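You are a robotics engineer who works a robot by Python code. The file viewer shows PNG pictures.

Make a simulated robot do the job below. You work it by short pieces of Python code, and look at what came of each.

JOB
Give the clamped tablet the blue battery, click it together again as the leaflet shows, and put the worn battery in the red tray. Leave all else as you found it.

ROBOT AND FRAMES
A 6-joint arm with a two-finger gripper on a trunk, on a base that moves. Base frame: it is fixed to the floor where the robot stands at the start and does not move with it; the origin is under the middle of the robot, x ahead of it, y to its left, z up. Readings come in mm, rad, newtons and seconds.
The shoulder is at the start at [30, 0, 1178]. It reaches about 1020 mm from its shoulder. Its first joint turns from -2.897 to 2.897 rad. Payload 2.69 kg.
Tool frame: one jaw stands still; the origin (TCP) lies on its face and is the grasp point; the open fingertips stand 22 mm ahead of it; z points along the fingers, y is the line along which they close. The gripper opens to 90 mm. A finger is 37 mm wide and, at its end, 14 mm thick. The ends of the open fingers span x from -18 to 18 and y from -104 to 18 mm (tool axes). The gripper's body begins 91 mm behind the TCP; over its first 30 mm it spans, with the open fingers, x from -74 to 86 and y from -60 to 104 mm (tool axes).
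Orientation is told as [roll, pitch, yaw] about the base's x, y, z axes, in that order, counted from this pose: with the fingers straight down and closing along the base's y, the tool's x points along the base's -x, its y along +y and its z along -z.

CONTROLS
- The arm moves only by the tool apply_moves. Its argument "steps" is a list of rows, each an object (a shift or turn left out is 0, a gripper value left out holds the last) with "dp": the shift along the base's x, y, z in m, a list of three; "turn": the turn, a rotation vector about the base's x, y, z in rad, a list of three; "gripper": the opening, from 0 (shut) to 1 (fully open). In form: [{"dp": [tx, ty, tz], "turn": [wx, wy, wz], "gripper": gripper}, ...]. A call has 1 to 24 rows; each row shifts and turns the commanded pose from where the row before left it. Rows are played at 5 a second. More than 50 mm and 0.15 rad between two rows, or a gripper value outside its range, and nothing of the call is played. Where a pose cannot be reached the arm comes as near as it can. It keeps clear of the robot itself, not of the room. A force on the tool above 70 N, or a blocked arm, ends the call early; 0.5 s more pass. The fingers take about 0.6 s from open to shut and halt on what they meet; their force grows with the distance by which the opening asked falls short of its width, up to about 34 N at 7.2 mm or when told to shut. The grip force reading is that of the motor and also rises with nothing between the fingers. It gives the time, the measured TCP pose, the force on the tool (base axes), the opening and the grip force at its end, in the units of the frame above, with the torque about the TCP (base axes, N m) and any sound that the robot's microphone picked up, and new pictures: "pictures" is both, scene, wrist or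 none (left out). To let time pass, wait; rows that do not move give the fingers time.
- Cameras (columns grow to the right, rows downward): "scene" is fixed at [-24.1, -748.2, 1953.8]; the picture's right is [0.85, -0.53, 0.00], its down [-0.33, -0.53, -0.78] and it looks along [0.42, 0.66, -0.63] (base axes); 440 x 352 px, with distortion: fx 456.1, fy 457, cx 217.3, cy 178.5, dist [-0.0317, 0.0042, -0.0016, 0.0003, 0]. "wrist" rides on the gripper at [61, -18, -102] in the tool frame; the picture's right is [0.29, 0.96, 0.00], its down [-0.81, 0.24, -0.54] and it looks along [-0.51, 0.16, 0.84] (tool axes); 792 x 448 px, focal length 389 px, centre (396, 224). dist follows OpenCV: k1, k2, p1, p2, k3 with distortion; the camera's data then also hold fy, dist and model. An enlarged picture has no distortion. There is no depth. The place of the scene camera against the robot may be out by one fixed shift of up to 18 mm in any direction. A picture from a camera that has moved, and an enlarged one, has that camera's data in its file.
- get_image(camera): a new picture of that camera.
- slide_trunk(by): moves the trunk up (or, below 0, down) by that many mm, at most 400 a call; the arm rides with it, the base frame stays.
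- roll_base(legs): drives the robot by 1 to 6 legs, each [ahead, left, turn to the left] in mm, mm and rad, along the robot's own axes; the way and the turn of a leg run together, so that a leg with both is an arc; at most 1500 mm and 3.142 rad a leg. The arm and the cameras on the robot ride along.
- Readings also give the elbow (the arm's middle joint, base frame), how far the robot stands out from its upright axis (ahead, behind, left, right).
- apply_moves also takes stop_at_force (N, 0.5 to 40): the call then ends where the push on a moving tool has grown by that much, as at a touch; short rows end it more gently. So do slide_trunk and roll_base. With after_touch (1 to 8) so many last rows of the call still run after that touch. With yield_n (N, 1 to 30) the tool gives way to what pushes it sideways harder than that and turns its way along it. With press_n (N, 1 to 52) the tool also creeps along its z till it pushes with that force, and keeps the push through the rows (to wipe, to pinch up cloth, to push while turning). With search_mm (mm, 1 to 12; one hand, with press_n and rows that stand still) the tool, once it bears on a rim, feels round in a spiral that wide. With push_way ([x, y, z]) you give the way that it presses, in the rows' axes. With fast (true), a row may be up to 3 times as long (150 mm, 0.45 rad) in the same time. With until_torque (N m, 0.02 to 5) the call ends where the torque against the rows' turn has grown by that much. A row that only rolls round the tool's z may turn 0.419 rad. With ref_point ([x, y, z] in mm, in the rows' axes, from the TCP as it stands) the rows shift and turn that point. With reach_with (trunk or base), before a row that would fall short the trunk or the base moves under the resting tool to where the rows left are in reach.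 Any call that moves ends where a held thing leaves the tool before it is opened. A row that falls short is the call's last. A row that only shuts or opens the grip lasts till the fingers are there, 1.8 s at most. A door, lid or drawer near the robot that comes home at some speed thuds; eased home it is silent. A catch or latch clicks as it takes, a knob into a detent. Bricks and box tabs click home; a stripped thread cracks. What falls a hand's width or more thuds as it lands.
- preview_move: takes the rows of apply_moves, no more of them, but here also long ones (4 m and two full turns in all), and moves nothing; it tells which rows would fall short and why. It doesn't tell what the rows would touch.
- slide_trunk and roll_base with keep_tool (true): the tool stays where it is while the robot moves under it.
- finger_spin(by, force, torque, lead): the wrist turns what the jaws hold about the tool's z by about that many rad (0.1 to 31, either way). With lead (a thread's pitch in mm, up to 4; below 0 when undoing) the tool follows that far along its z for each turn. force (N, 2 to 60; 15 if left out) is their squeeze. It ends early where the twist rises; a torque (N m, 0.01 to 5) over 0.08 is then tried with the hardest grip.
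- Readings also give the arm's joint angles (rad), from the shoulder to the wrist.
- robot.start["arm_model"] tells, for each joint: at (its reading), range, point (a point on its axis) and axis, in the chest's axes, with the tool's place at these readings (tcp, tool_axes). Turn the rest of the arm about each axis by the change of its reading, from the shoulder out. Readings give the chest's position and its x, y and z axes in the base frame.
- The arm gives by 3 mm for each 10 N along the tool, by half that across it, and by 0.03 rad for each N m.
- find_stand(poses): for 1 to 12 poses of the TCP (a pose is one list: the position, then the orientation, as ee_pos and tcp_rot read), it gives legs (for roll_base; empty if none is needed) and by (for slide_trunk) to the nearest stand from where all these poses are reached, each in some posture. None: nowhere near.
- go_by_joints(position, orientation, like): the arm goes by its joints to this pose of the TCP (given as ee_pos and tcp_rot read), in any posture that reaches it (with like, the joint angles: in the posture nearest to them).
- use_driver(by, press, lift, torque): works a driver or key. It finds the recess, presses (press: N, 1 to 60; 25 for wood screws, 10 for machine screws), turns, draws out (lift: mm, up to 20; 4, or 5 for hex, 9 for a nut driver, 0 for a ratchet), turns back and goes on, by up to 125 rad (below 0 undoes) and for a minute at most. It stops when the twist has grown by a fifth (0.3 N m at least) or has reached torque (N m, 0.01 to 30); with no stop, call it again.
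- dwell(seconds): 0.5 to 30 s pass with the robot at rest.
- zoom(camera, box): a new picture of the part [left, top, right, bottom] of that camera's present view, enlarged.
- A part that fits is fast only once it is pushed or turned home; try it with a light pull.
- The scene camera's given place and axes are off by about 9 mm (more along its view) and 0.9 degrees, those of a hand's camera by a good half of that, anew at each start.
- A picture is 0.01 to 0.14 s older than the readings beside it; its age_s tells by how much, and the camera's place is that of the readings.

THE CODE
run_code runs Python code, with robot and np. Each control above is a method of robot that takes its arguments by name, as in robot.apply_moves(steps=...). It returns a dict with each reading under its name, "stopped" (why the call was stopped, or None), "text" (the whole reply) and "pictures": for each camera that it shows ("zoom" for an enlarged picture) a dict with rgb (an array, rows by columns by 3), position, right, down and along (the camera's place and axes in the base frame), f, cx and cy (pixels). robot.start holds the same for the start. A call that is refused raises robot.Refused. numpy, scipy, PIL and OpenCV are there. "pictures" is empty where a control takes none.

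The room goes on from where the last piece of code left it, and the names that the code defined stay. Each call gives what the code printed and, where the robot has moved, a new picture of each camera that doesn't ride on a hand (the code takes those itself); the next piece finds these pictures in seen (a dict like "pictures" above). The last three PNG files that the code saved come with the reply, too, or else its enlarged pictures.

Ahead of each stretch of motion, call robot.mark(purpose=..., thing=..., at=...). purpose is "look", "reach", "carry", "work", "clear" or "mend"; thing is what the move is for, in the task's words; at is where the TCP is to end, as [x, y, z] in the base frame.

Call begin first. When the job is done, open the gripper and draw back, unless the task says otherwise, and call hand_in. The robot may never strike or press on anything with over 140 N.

Request:
begin()

```text
The code runs in /workdir/runs/start0.
time_s: 0.0
ee_pos: [298.5, 359.6, 1077.4]
tcp_rot: [-0.001, 0.003, -0.001]
wrist_force: [0.3, 0.2, -0.7]
moment: [-0.02, 0.02, -0.02]
width: 90.3
grasp_force: 0.0
joint angles: [-0.929, 0.291, 0.0, 2.068, 0.0, 0.78, 0.929]
elbow: [123.1, 123.4, 1555.3]
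trunk travel left (down, up): [-246.0, 294.0]
robot x, y, heading: [0.0, 0.3, 0.003]
stands out: [389.0, 270.0, 474.0, 270.0]
chest position: [1.3, 2.3, 1177.4]
chest axes: [[1.0, 0.0, -0.0017], [0.0, 1.0, -0.0017], [0.0017, 0.0017, 1.0]]
at 0 s; pictures: scene
```

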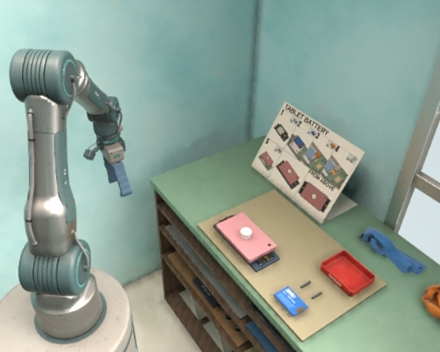

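```python
from PIL import Image
import json
def sv(p,name):
    Image.fromarray(p['rgb']).save(name)
print({k:v for k,v in robot.start.items() if k not in('pictures',)})
r=robot.zoom(camera='scene',box=[245,95,375,225]); sv(r['pictures']['zoom'],'a.png'); print(r['text']); print(r['pictures']['zoom']['rgb'].shape)
r=robot.zoom(camera='scene',box=[200,195,300,285]); sv(r['pictures']['zoom'],'b.png')
r=robot.zoom(camera='scene',box=[260,240,390,340]); sv(r['pictures']['zoom'],'c.png')
```

```text
{'stopped': None, 'text': 'time_s: 0.0\nee_pos: [298.5, 359.6, 1077.4]\ntcp_rot: [-0.001, 0.003, -0.001]\nwrist_force: [0.3, 0.2, -0.7]\nmoment: [-0.02, 0.02, -0.02]\nwidth: 90.3\ngrasp_force: 0.0\njoint angles: [-0.929, 0.291, 0.0, 2.068, 0.0, 0.78, 0.929]\nelbow: [123.1, 123.4, 1555.3]\ntrunk travel left (down, up): [-246.0, 294.0]\nrobot x, y, heading: [0.0, 0.3, 0.003]\nstands out: [389.0, 270.0, 474.0, 270.0]\nchest position: [1.3, 2.3, 1177.4]\nchest axes: [[1.0, 0.0, -0.0017], [0.0, 1.0, -0.0017], [0.0017, 0.0017, 1.0]]', 'time_s': 0.0, 'ee_pos': [298.5, 359.6, 1077.4], 'tcp_rot': [-0.001, 0.003, -0.001], 'wrist_force': [0.3, 0.2, -0.7], 'moment': [-0.02, 0.02, -0.02], 'width': 90.3, 'grasp_force': 0.0, 'joint angles': [-0.929, 0.291, 0.0, 2.068, 0.0, 0.78, 0.929], 'elbow': [123.1, 123.4, 1555.3], 'trunk travel left (down, up)': [-246.0, 294.0], 'robot x, y, heading': [0.0, 0.3, 0.003], 'stands out': [389.0, 270.0, 474.0, 270.0], 'chest position': [1.3, 2.3, 1177.4], 'chest axes': [[1.0, 0.0, -0.0017], [0.0, 1.0, -0.0017], [0.0017, 0.0017, 1.0]], 'arm_model': {'at': [-0.92869, 0.29077, 0.0, 2.06891, -0.00035, 0.78103, 0.92886], 'range': [[-2.86234, 2.86234], [-1.46608, 2.05949], [0.0, 0.0], [0.03491, 2.56563], [-2.86234, 2.86234], [-2.00713, 2.00713], [-3.00197, 3.00197]],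 'point': [[28.3, -1.7, -172.4], [28.1, -2.0, 0.7], [48.8, 25.8, 117.4], [119.8, 120.9, 378.3], [187.2, 211.1, 321.4], [294.9, 355.0, 141.2], [295.1, 355.2, 71.2]], 'axis': [[0.0017, 0.0017, -1.0], [-0.8009, 0.5988, -0.0003], [0.0, 0.0, 0.0], [-0.8009, 0.5988, -0.0003], [0.4231, 0.5655, -0.708], [-0.801, 0.5987, -0.0005], [0.0023, 0.0022, -1.0]], 'slides': [False, False, False, False, False, False, False], 'tcp': [295.5, 355.6, -96.8], 'tool_axes': [[-1.0, -0.0001, -0.0023], [-0.0001, 1.0, 0.0022], [0.0023, 0.0022, -1.0]]}}
2.69 times; it has an f, cx and cy of its own
(351, 440, 3)
at 0 s; pictures: a.png, b.png, c.png
```

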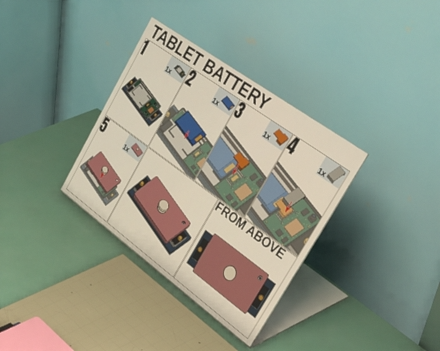

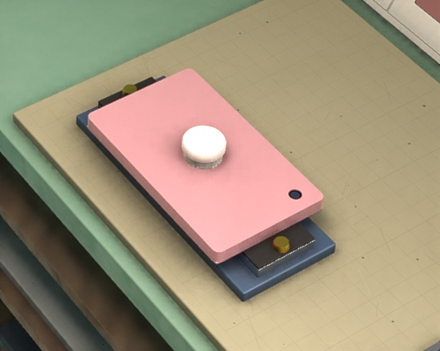

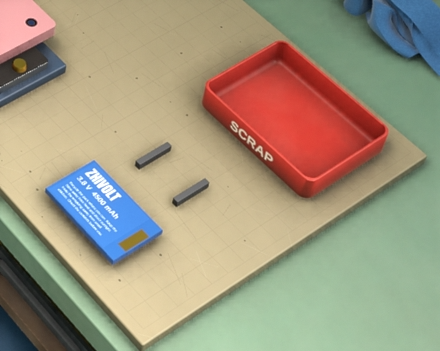

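```python
def zs(cam,box,name,k=2):
    r=robot.zoom(camera=cam,box=box); p=r['pictures']['zoom']
    im=Image.fromarray(p['rgb']); 
    im=im.resize((int(im.width*k),int(im.height*k)),Image.LANCZOS); im.save(name); return p
zs('scene',[265,105,320,155],'a.png',2.5)
zs('scene',[295,130,365,190],'b.png',2.5)
zs('scene',[250,135,315,190],'c.png',2.5)
```

```text
at 0 s; pictures: a.png, b.png, c.png
```

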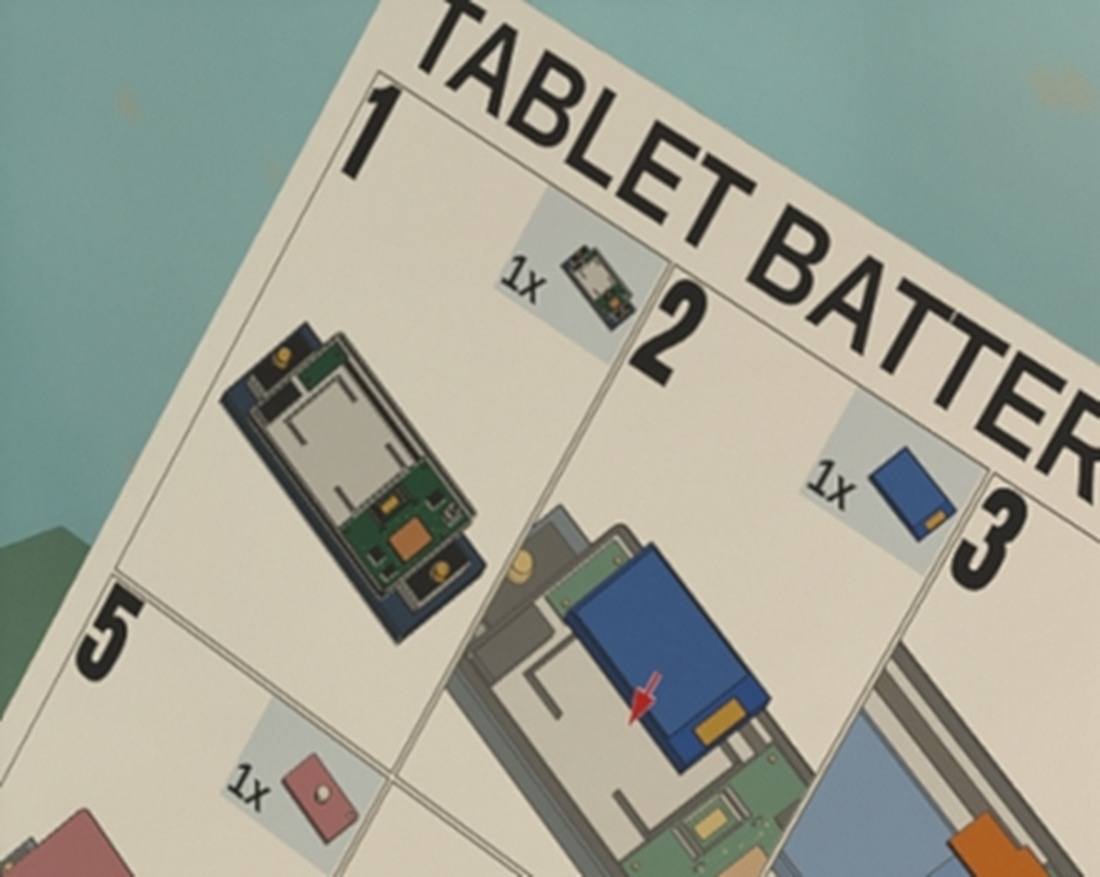

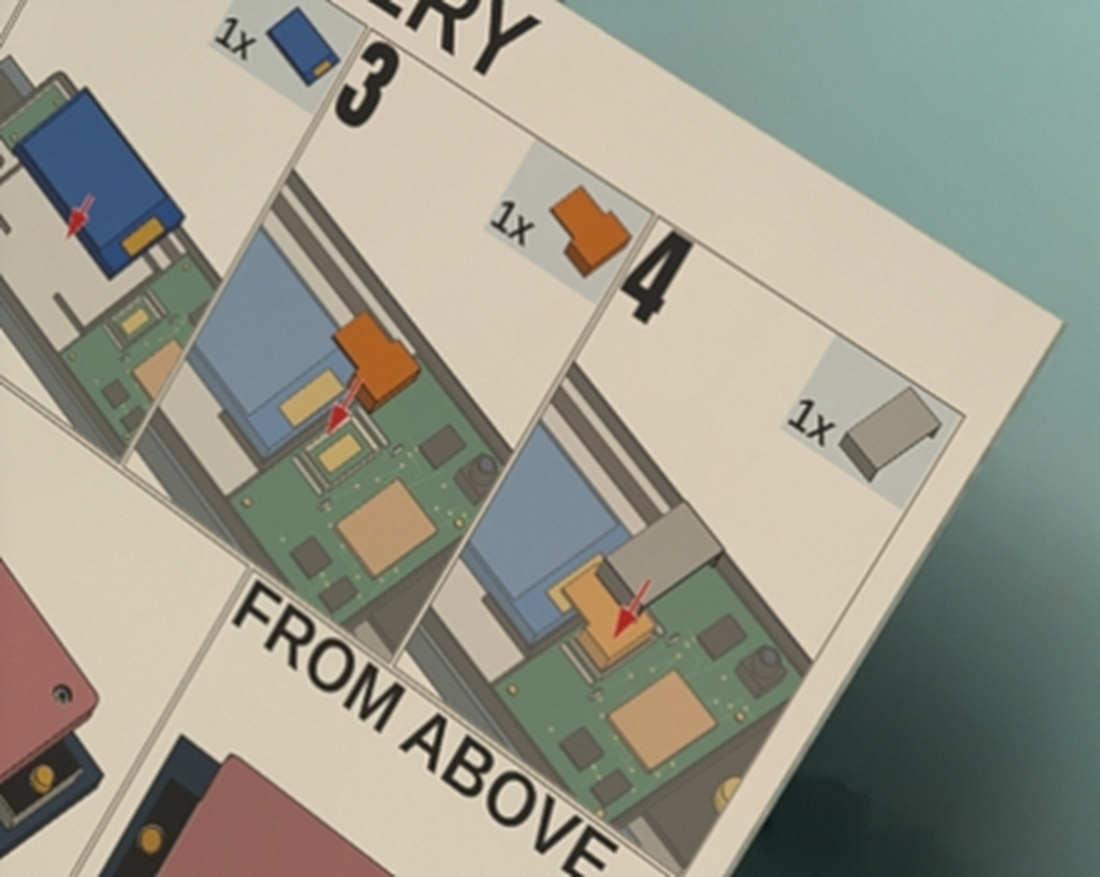

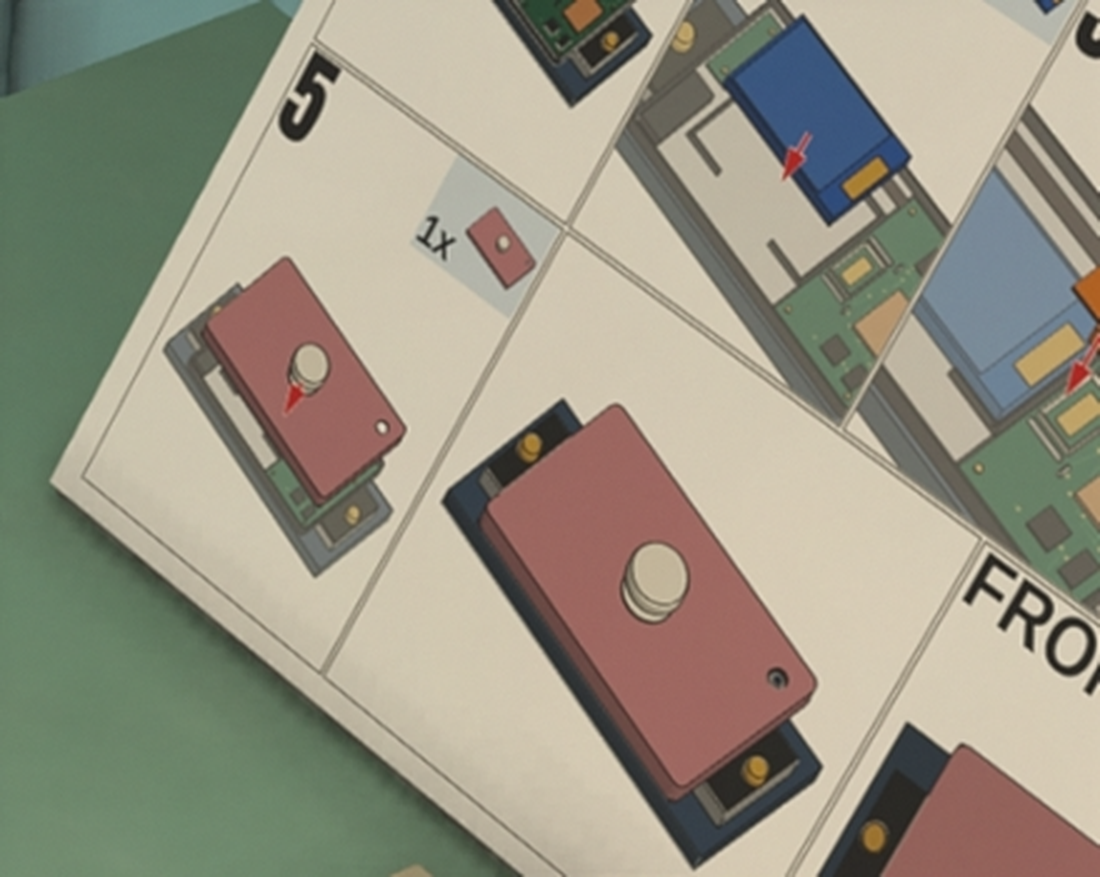

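```python
r=robot.get_image(camera='wrist'); w0=r['pictures']['wrist']; sv(w0,'a.png'); print({k:v for k,v in w0.items() if k!='rgb'})
s0=robot.get_image(camera='scene')['pictures']['scene']; print({k:v for k,v in s0.items() if k!='rgb'})
zT=zs('scene',[208,205,288,275],'b.png',2.5)
zB=zs('scene',[268,268,332,322],'c.png',2.5)
print({k:v for k,v in zT.items() if k!='rgb'})
```

```text
{'position': array([ 238.1,  341.6, 1180.1]), 'right': array([-0.2885,  0.9575, -0.0014]), 'down': array([0.8092, 0.2447, 0.5342]), 'along': array([ 0.5119,  0.1529, -0.8453]), 'f': 389.3, 'cx': 396.0, 'cy': 224.0, 'age_s': 0.085}
{'position': array([ -24.1, -748.2, 1953.8]), 'right': array([ 0.8459, -0.5334,  0.    ]), 'down': array([-0.3344, -0.5303, -0.7791]), 'along': array([ 0.4155,  0.659 , -0.6269]), 'f': 456.1, 'cx': 217.3, 'cy': 178.5, 'fy': 457.0, 'dist': array([-0.0317,  0.0042, -0.0016,  0.0003,  0.    ]), 'model': 'radial', 'age_s': 0.101}
{'position': array([ -24.1, -748.2, 1953.8]), 'right': array([ 0.8459, -0.5334,  0.    ]), 'down': array([-0.3344, -0.5303, -0.7791]), 'along': array([ 0.4155,  0.659 , -0.6269]), 'f': 2280.0, 'cx': 65.9, 'cy': -132.5, 'age_s': 0.101}
at 0 s; pictures: a.png, b.png, c.png
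```

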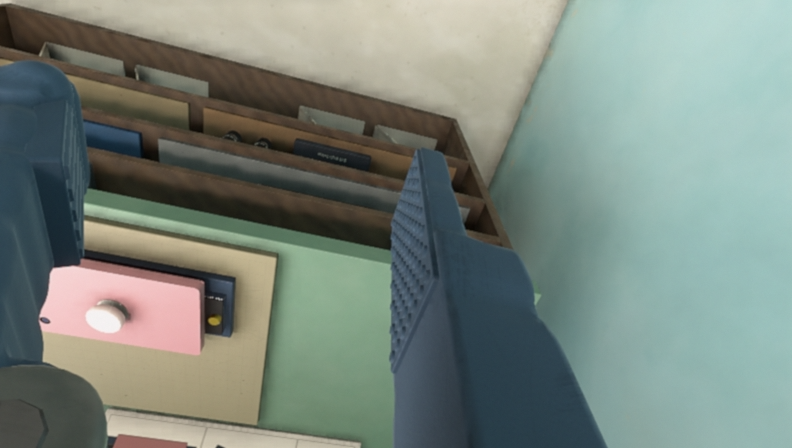

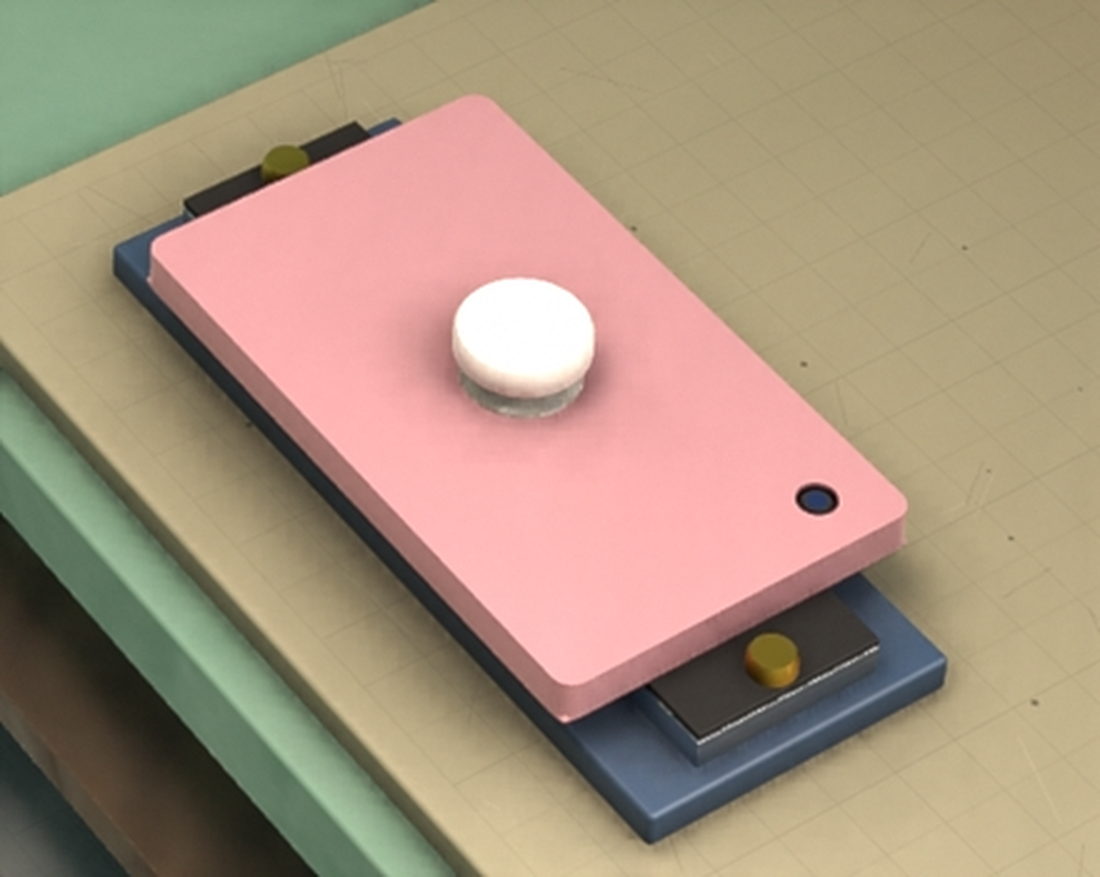

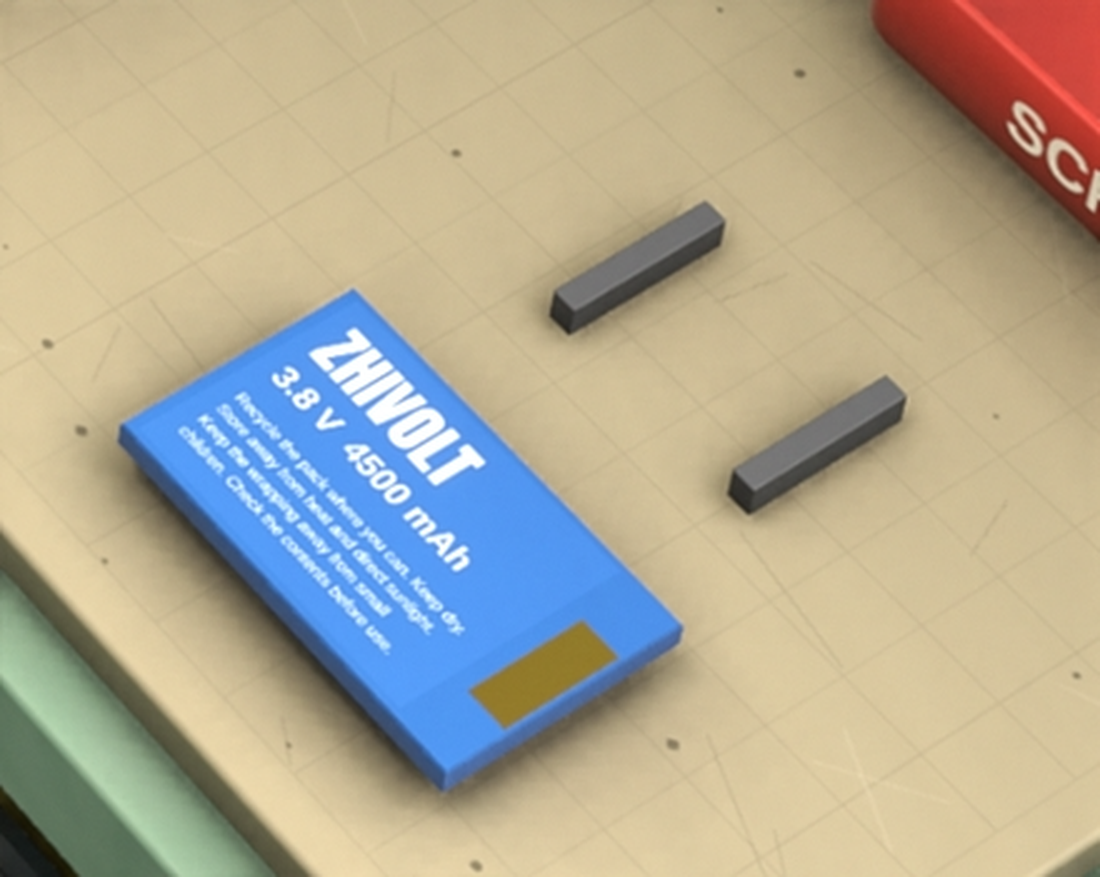

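```python
import cv2
from scipy.spatial.transform import Rotation as Rot
def ray(p,u,v,k=1):
    u=(u+0.5)/k-0.5 if k!=1 else u; v=(v+0.5)/k-0.5 if k!=1 else v
    if 'dist' in p:
        K=np.array([[p['f'],0,p['cx']],[0,p.get('fy',p['f']),p['cy']],[0,0,1]])
        x,y=cv2.undistortPoints(np.array([[[u,v]]],float),K,np.array(p['dist'])).ravel()
    else:
        x=(u-p['cx'])/p['f']; y=(v-p['cy'])/p['f']
    d=np.array(p['along'])+x*np.array(p['right'])+y*np.array(p['down'])
    return np.array(p['position'],float),d/np.linalg.norm(d)
def onz(p,u,v,z,k=1):
    o,d=ray(p,u,v,k); return o+d*(z-o[2])/d[2]
def tri(*rays):
    A=np.zeros((3,3));b=np.zeros(3)
    for o,d in rays:
        M=np.eye(3)-np.outer(d,d);A+=M;b+=M@o
    X=np.linalg.solve(A,b)
    return X,[round(float(np.linalg.norm(np.cross(X-o,d))),2) for o,d in rays]
def proj(p,X,k=1):
    q=np.array(X,float)-p['position']; z=q@p['along']
    u=p['cx']+p['f']*(q@p['right'])/z; v=p['cy']+p['f']*(q@p['down'])/z
    return np.array([(u+.5)*k-.5,(v+.5)*k-.5])
np.set_printoptions(precision=2,suppress=True)
zW=zs('wrist',[20,230,300,430],'a.png',1.5)
print(zW['rgb'].shape,{k:v for k,v in zW.items() if k!='rgb'})
```

```text
(448, 792, 3) {'position': array([ 238.1,  341.6, 1180.1]), 'right': array([-0.29,  0.96, -0.  ]), 'down': array([0.81, 0.24, 0.53]), 'along': array([ 0.51,  0.15, -0.85]), 'f': 872.1, 'cx': 887.0, 'cy': -13.4, 'age_s': 0.085}
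at 0 s; pictures: a.png
```

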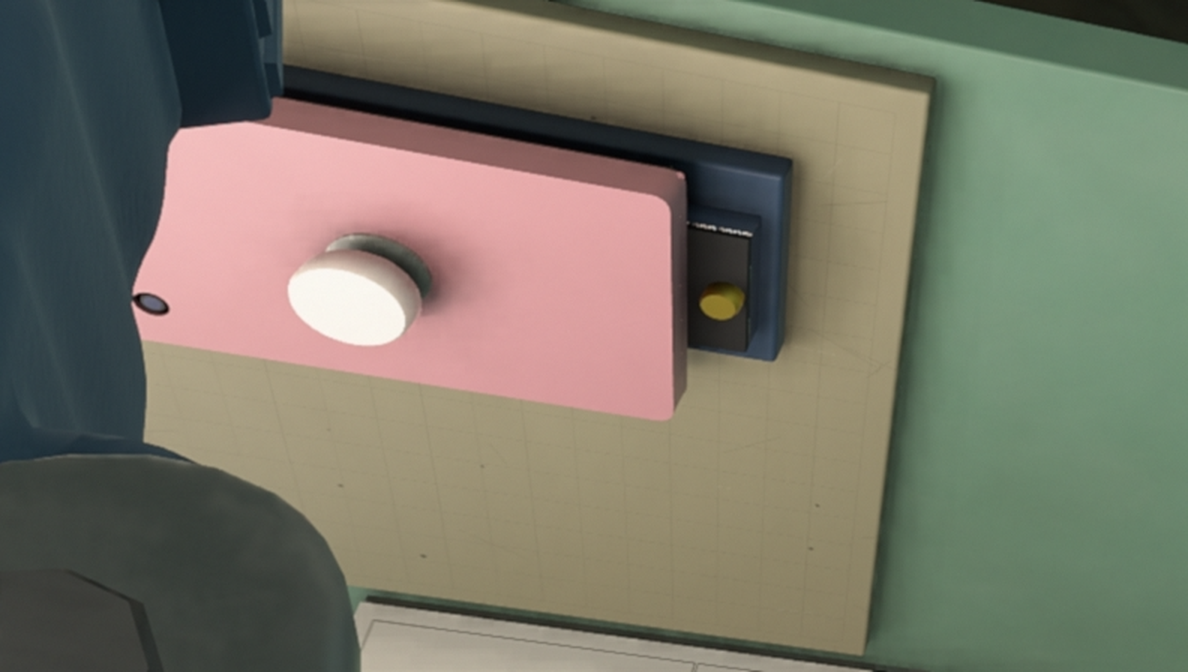

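```python
pts={'knob':((523,333),(353,305)),'lens':((817,499),(151,303)),'brass':((285,157),(719,305)),'cornerFarRight':((480,93),(672,420)),'cornerFarLeft':((150,241),(671,198)),'base':((114,249),(788,176))}
for k,(a,b) in pts.items(): print(k,*tri(ray(zT,*a,2.5),ray(zW,*b,1.5)))
print('mat',*tri(ray(s0,197,224),ray(zW,933,92,1.5)))
```

```text
knob [639.94 117.98 861.24] [9.23, 9.23]
lens [680.    38.75 845.53] [9.26, 9.26]
brass [634.91 228.18 837.71] [7.45, 7.45]
cornerFarRight [693.26 216.07 844.66] [8.56, 8.56]
cornerFarLeft [580.36 212.87 844.68] [6.79, 6.79]
base [586.82 241.61 815.31] [7.71, 7.71]
mat [545.09 285.26 803.57] [6.43, 6.43]
at 0 s; pictures: none, as the robot has not moved
```

```python
zG=zs('scene',[70,125,150,205],'a.png',2.5)
zA=zs('scene',[180,160,400,345],'b.png',2.5)
for n,(u,v) in {'mat1':(197,224),'mat2':(301,340),'mat3':(386,284),'leafL':(251,166),'leafR':(322,223),'tray1':(320,264),'tray2':(344,250),'tray3':(376,277),'tray4':(351,293)}.items(): print(n,onz(s0,u,v,803 if 'tray' not in n else 825))
for n,(u,v) in {'b1':(120,427),'b2':(353,289),'b3':(683,626),'b4':(444,769)}.items(): print(n,onz(zB,u,v,818,2.5))
for n,(u,v) in {'r1':(562,300),'r2':(716,210),'r3':(740,479),'r4':(897,386)}.items(): print(n,onz(zB,u,v,811,2.5))
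for n,(u,v) in {'c1':(145,241),'c2':(482,88),'c3':(915,508),'c4':(565,692)}.items(): print(n,onz(zT,u,v,845,2.5))
```

```text
mat1 [538.6 280.7 803. ]
mat2 [ 552.07 -274.85  803.  ]
mat3 [ 905.12 -268.23  803.  ]
leafL [901.62 456.74 803.  ]
leafR [921.11  44.92 803.  ]
tray1 [ 769.69 -107.44  825.  ]
tray2 [ 877.81 -105.03  825.  ]
tray3 [ 881.92 -241.58  825.  ]
tray4 [ 771.69 -243.49  825.  ]
b1 [ 574.24 -117.68  818.  ]
b2 [ 631.62 -116.04  818.  ]
b3 [ 634.35 -207.82  818.  ]
b4 [ 577.72 -208.07  818.  ]
r1 [ 667.99 -135.61  811.  ]
r2 [ 707.45 -135.    811.  ]
r3 [ 669.17 -185.32  811.  ]
r4 [ 708.68 -185.08  811.  ]
c1 [571.86 207.63 845.  ]
c2 [685.68 208.8  845.  ]
c3 [689.97  15.69 845.  ]
c4 [575.82  13.24 845.  ]
at 0 s; pictures: a.png, b.png
```

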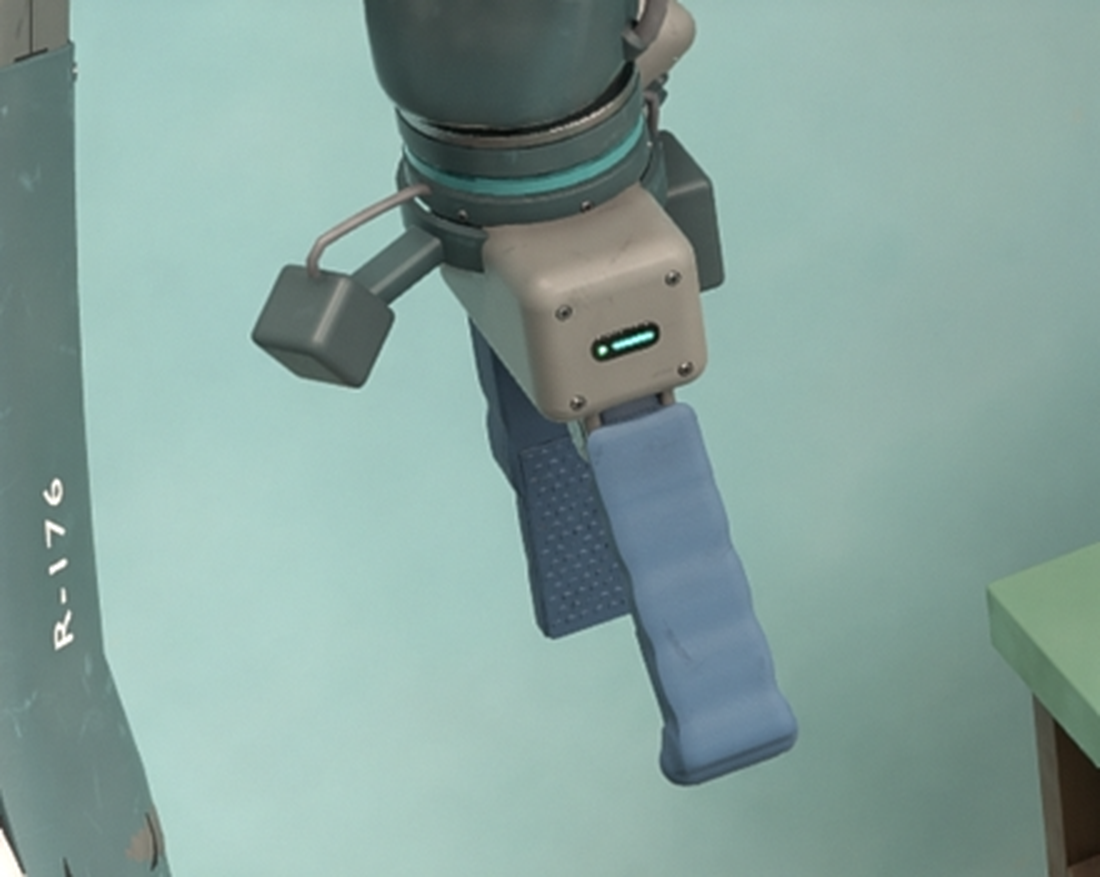

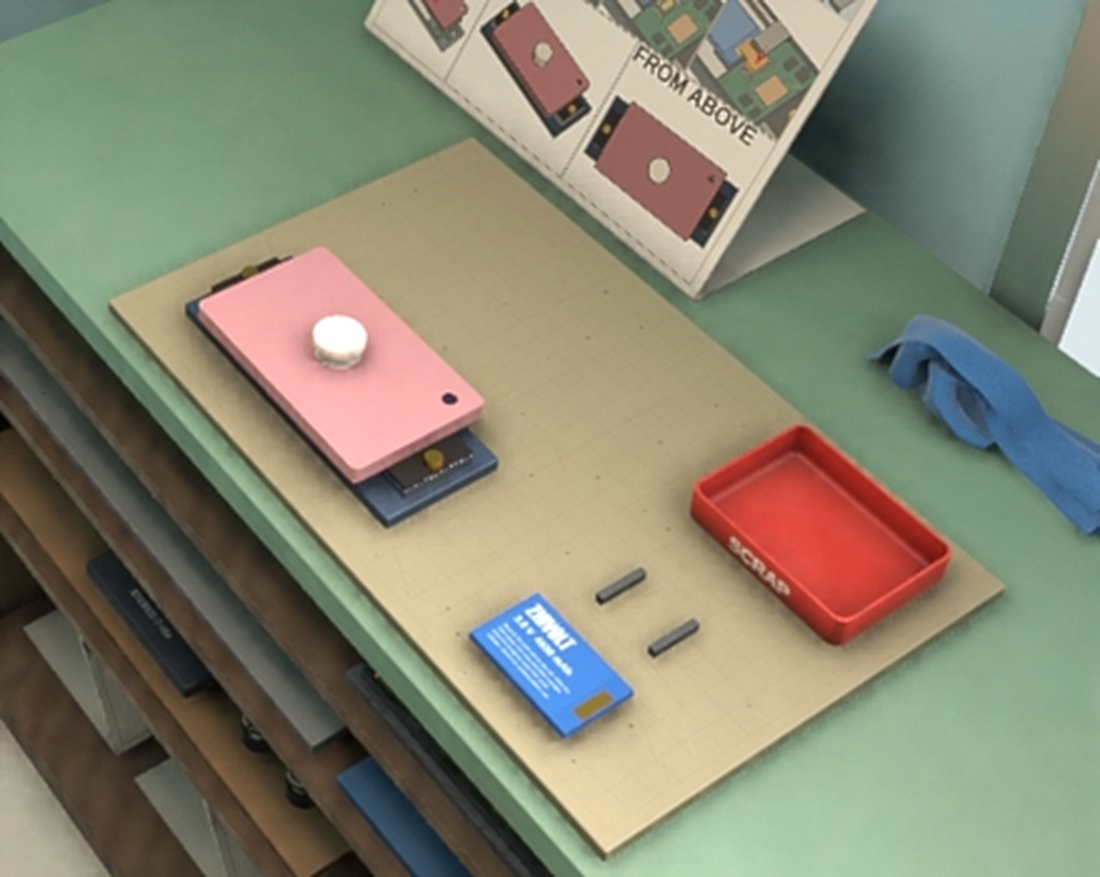

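```python
zF=zs('wrist',[330,130,560,390],'a.png',2)
zM=zs('wrist',[0,40,200,448],'b.png',2)
print({k:v for k,v in zF.items() if k!='rgb'})
R0=np.diag([-1.,1,-1])
def Rt(rot): return Rot.from_euler('xyz',rot).as_matrix()@R0
st=robot.start
R=Rt(st['tcp_rot']); P=np.array(st['ee_pos'])
print(R.T@(w0['position']-P), [ (R.T@w0[k]).round(4).tolist() for k in('right','down','along')])
for q in [(18.5,0,22),(-18.5,0,22),(18.5,14,22),(18.5,0,-22),(-18.5,0,-22),(0,0,0)]:
    print(q,proj(zF,P+R@np.array(q),2))
for q in [(18.5,-90,22),(-18.5,-90,22),(18.5,-90,0),(-18.5,-90,0)]:
    print(q,proj(zM,P+R@np.array(q),2))
```

```text
{'position': array([ 238.1,  341.6, 1180.1]), 'right': array([-0.29,  0.96, -0.  ]), 'down': array([0.81, 0.24, 0.53]), 'along': array([ 0.51,  0.15, -0.85]), 'f': 670.8, 'cx': 311.6, 'cy': 162.0, 'age_s': 0.085}
[  60.69  -18.16 -102.5 ] [[0.2895, 0.9572, 0.0013], [-0.8073, 0.245, -0.5369], [-0.5143, 0.1543, 0.8436]]
(18.5, 0, 22) [678.98  31.08]
(-18.5, 0, 22) [575.18 338.43]
(18.5, 14, 22) [814.6   70.83]
(18.5, 0, -22) [700.35 256.17]
(-18.5, 0, -22) [558.32 627.46]
(0, 0, 0) [623.18 306.88]
(18.5, -90, 22) [272.63  32.05]
(-18.5, -90, 22) [289.06 274.32]
(18.5, -90, 0) [158.17  64.87]
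(-18.5, -90, 0) [195.97 340.49]
at 0 s; pictures: a.png, b.png
```

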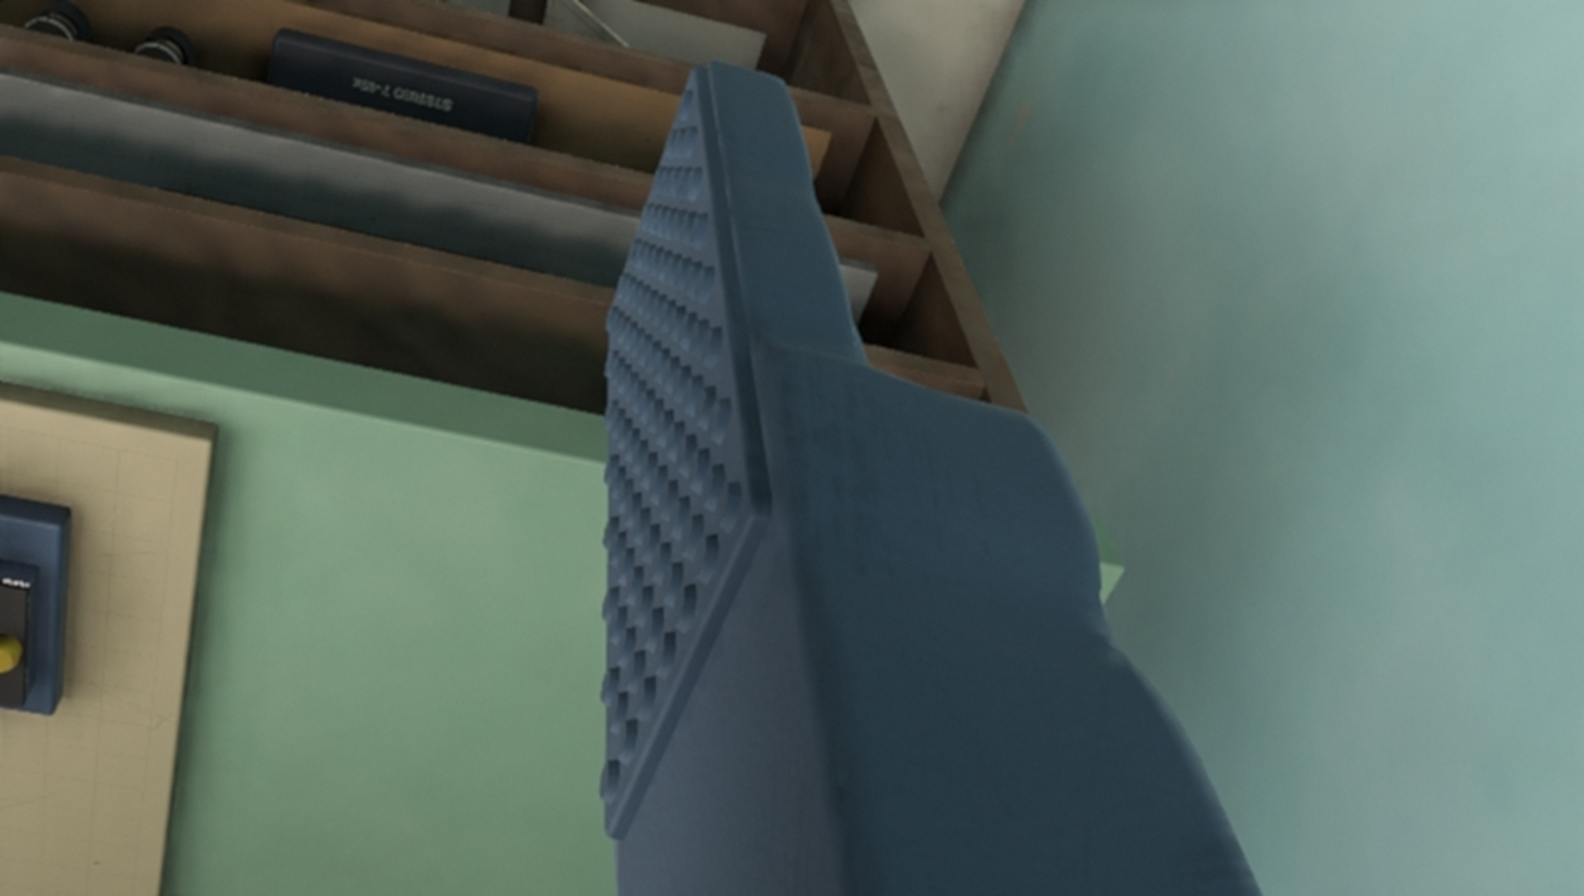

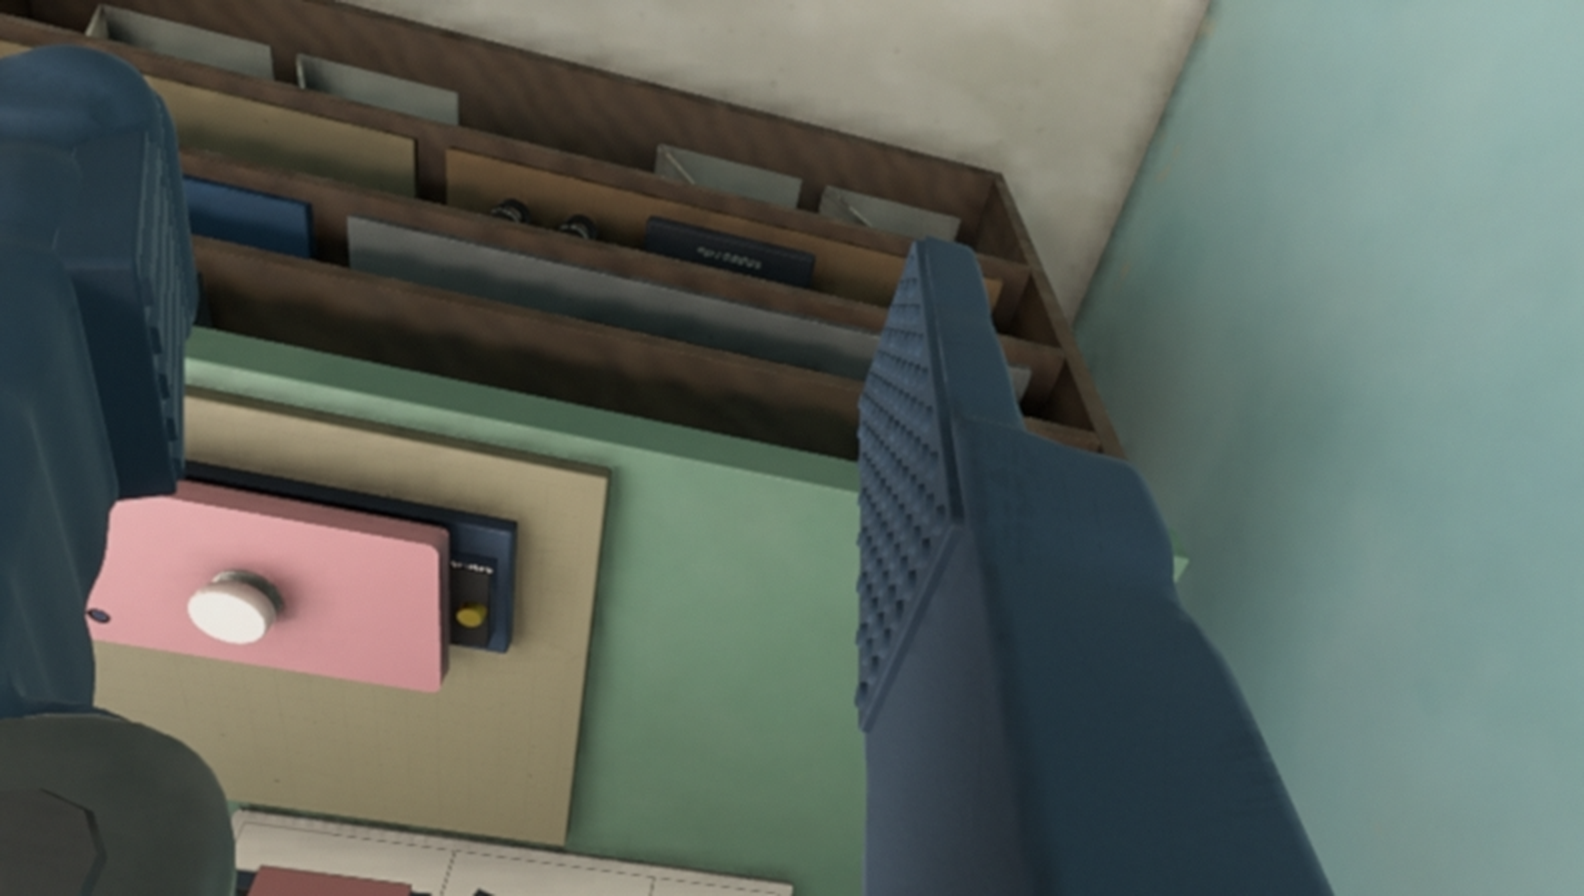

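```python
LOG=[]; V={}
last=dict(robot.start)
def show(r):
    print({k:r.get(k) for k in('stopped','time_s','ee_pos','tcp_rot','wrist_force','moment','width','grasp_force')})
    ex=[l for l in r['text'].split('\n') if not l.startswith(('time_s','ee_pos','tcp_rot','wrist_force','moment','width','grasp_force','joint','elbow','trunk travel','robot x','stands out','chest'))]
    if ex: print('   ',ex)
def do(steps,**kw):
    global last
    r=robot.apply_moves(steps=steps,**kw); last=r; LOG.append(r); show(r); return r
cmdP=np.array(robot.start['ee_pos'],float); cmdR=Rt([0,0,0]); cmdG=90.
def rows_to(P,rot=None,g=None,v=42,w=0.14,n=None,P0=None,Ra=None):
    P0=cmdP if P0 is None else P0; Ra=cmdR if Ra is None else Ra
    d=np.array(P,float)-P0
    rv=np.zeros(3) if rot is None else Rot.from_matrix(Rt(rot)@Ra.T).as_rotvec()
    n=n or max(1,int(np.ceil(max(np.linalg.norm(d)/v,np.linalg.norm(rv)/w))))
    rows=[]
    for i in range(n):
        row={'dp':(d/n/1000).tolist(),'turn':(rv/n).tolist()}
        if g is not None: row['gripper']=float(g/90)
        rows.append(row)
    return rows
def go(P,rot=None,g=None,v=42,w=0.14,n=None,**kw):
    global cmdP,cmdR,cmdG
    r=do(rows_to(P,rot,g,v,w,n),**kw)
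    cmdP=np.array(P,float)
    if rot is not None: cmdR=Rt(rot)
    if g is not None: cmdG=g
    if r['stopped']: cmdP=np.array(r['ee_pos'],float)
    return r
def snap(name,file=None,k=2):
    p=robot.get_image(camera='wrist')['pictures']['wrist']; p['ee']=np.array(last['ee_pos']); p['rot']=np.array(last['tcp_rot']); p['width']=last['width']; V[name]=p
    if file: Image.fromarray(p['rgb']).resize((792*k,448*k),Image.LANCZOS).save(file)
    return p
def hires(name,m=3):
    # mosaic of enlarged wrist pictures, m times
    p=snap(name); W,H=792*m,448*m; f=p['f']*m; cx=(p['cx'])*m; cy=(p['cy'])*m
    big=np.zeros((H,W,3),np.uint8); info=[]
    for i in range(m):
        for j in range(m):
            z=robot.zoom(camera='wrist',box=[792/m*i,448/m*j,792/m*(i+1),448/m*(j+1)])['pictures']['zoom']
            s=f/z['f']; A=np.array([[s,0,cx-s*z['cx']],[0,s,cy-s*z['cy']]]); info.append((z['f'],z['cx'],z['cy']))
            wimg=cv2.warpAffine(z['rgb'],A,(W,H),flags=cv2.INTER_CUBIC,borderMode=cv2.BORDER_REPLICATE)
            big[448*j:448*(j+1),792*i:792*(i+1)]=wimg[448*j:448*(j+1),792*i:792*(i+1)]
    q=dict(p); q.update(rgb=big,f=f,cx=cx,cy=cy,info=info,low=p['rgb']); V[name]=q; return q
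q=hires('v0'); print(q['info'])
robot.mark(purpose='reach',thing='knob of the tablet cover',at=[613,115,870])
go([500,200,1015],[0,0,np.pi/4],g=72)
q=hires('v1'); Image.fromarray(q['rgb']).resize((1584,896),Image.LANCZOS).save('a.png')
```

```text
[(1168.0, 1188.0, 672.0), (1167.5, 1187.5, 224.0), (1168.0, 1188.0, -224.0), (1168.0, 396.0, 672.0), (1167.5, 396.0, 224.0), (1168.0, 396.0, -224.0), (1168.0, -396.0, 672.0), (1167.5, -395.5, 224.0), (1168.0, -396.0, -224.0)]
{'stopped': None, 'time_s': 2.5, 'ee_pos': [496.6, 200.8, 1016.9], 'tcp_rot': [-0.001, 0.003, 0.785], 'wrist_force': [0.2, 0.2, 0.3], 'moment': [0.01, -0.06, 0.03], 'width': 72.1, 'grasp_force': 0.2}
at 2 s; pictures: scene, a.png
```

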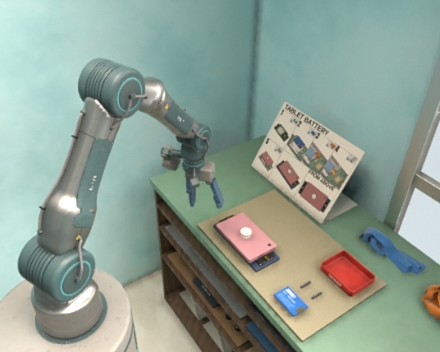

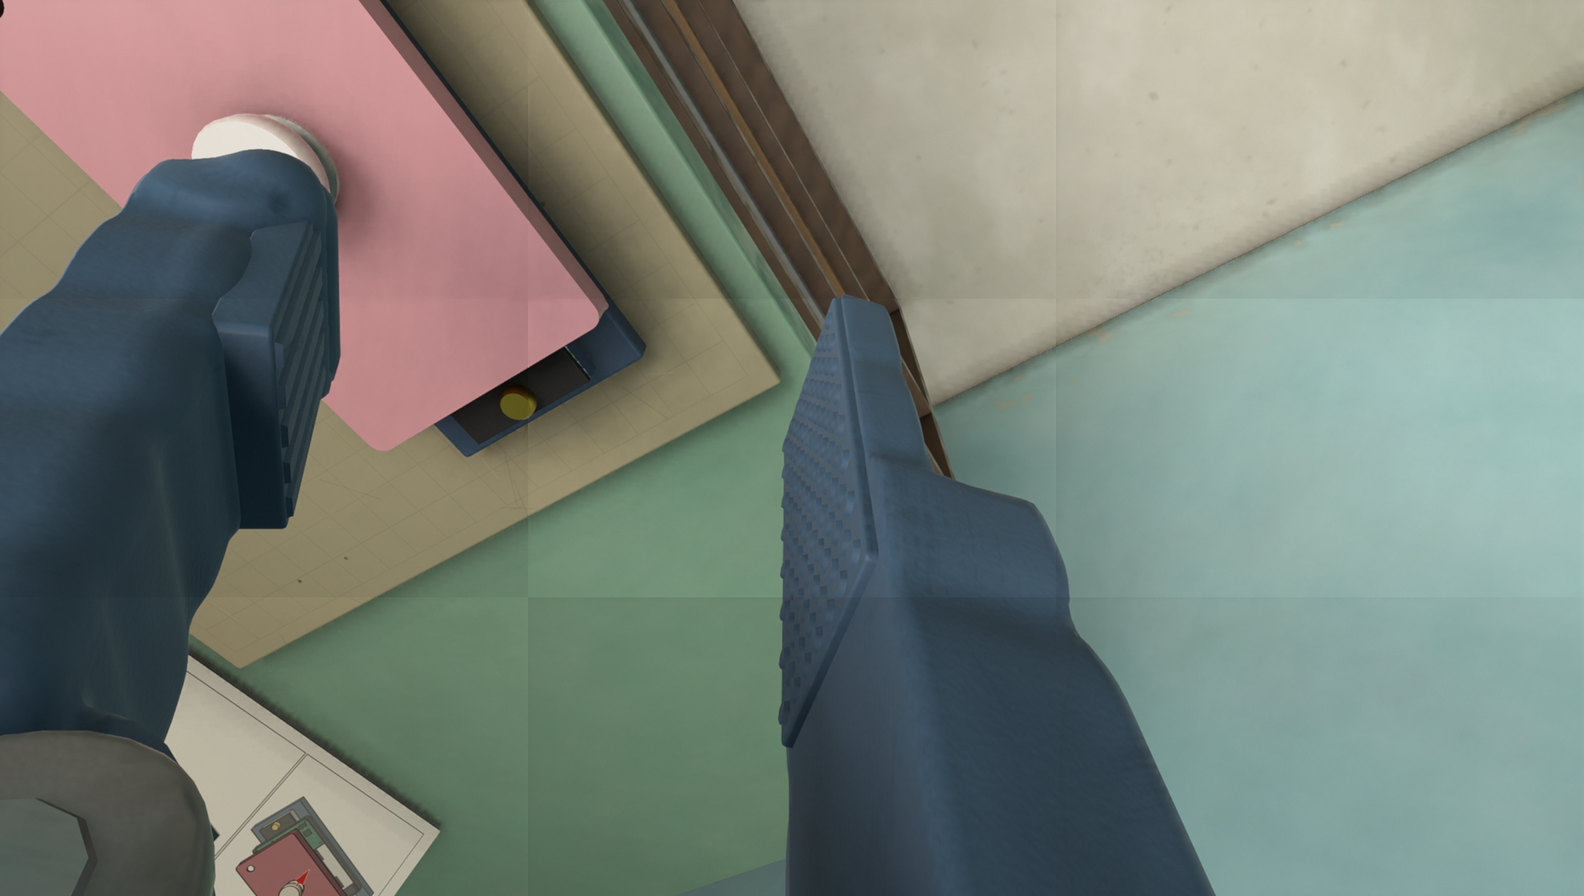

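```python
zG1=zs('scene',[168,160,238,216],'a.png',2.5)
im=np.array(Image.open('a.png')); R=Rt(last['tcp_rot']);P=np.array(last['ee_pos']); zG1['ee']=P; zG1['rot']=last['tcp_rot']
for q in [(18.5,0,22),(-18.5,0,22),(18.5,14,22),(18.5,0,0),(18.5,-72,22),(-18.5,-72,22),(18.5,-72,0)]:
    u=proj(zG1,P+R@np.array(q),2.5); print(q,u); cv2.circle(im,tuple(int(x) for x in u),4,(255,0,0),-1)
Image.fromarray(im).save('a.png')
print(last['text'])
```

```text
(18.5, 0, 22) [425.54 694.7 ]
(-18.5, 0, 22) [472.5  576.26]
(18.5, 14, 22) [357.92 684.36]
(18.5, 0, 0) [422.11 611.8 ]
(18.5, -72, 22) [776.98 748.43]
(-18.5, -72, 22) [817.48 627.92]
(18.5, -72, 0) [776.96 665.32]
time_s: 2.5
ee_pos: [496.6, 200.8, 1016.9]
tcp_rot: [-0.001, 0.003, 0.785]
wrist_force: [0.2, 0.2, 0.3]
moment: [0.01, -0.06, 0.03]
width: 72.1
grasp_force: 0.2
joint angles: [-0.408, 0.503, 0.0, 1.927, -0.005, 0.712, -0.372]
elbow: [242.2, 93.9, 1513.5]
joints allow a turn about the tool's z of: [3.316, -2.618]
trunk travel left (down, up): [-246.0, 294.0]
robot x, y, heading: [0.0, 0.3, 0.003]
stands out: [571.0, 270.0, 329.0, 270.0]
chest position: [2.3, 1.0, 1177.5]
chest axes: [[1.0, -0.0001, -0.0027], [0.0001, 1.0, -0.001], [0.0027, 0.001, 1.0]]
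at 2 s; pictures: a.png
```

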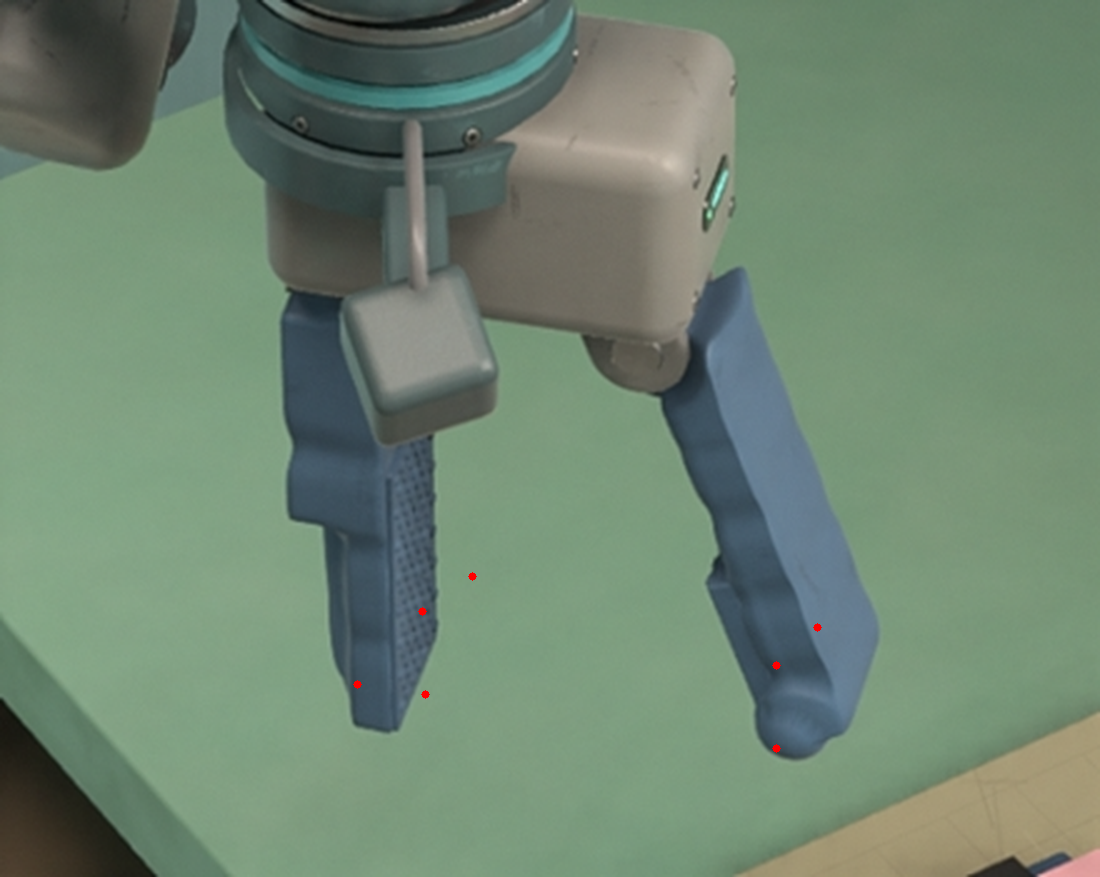

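```python
cmdP=np.array(last['ee_pos'])
go([612,115,945],[0,0,np.pi/2],g=56)
q=hires('v2'); Image.fromarray(q['rgb']).resize((1584,896),Image.LANCZOS).save('a.png')
u=proj(s0,last['ee_pos']); zG2=zs('scene',[u[0]-30,u[1]-30,u[0]+40,u[1]+26],'b.png',2.5); zG2['ee']=np.array(last['ee_pos']); zG2['rot']=last['tcp_rot']
```

```text
{'stopped': None, 'time_s': 4.4, 'ee_pos': [612.3, 110.2, 943.4], 'tcp_rot': [0.003, 0.002, 1.569], 'wrist_force': [-0.4, 0.6, 0.3], 'moment': [0.01, 0.04, -0.02], 'width': 56.0, 'grasp_force': 0.0}
at 4 s; pictures: scene, a.png, b.png
```

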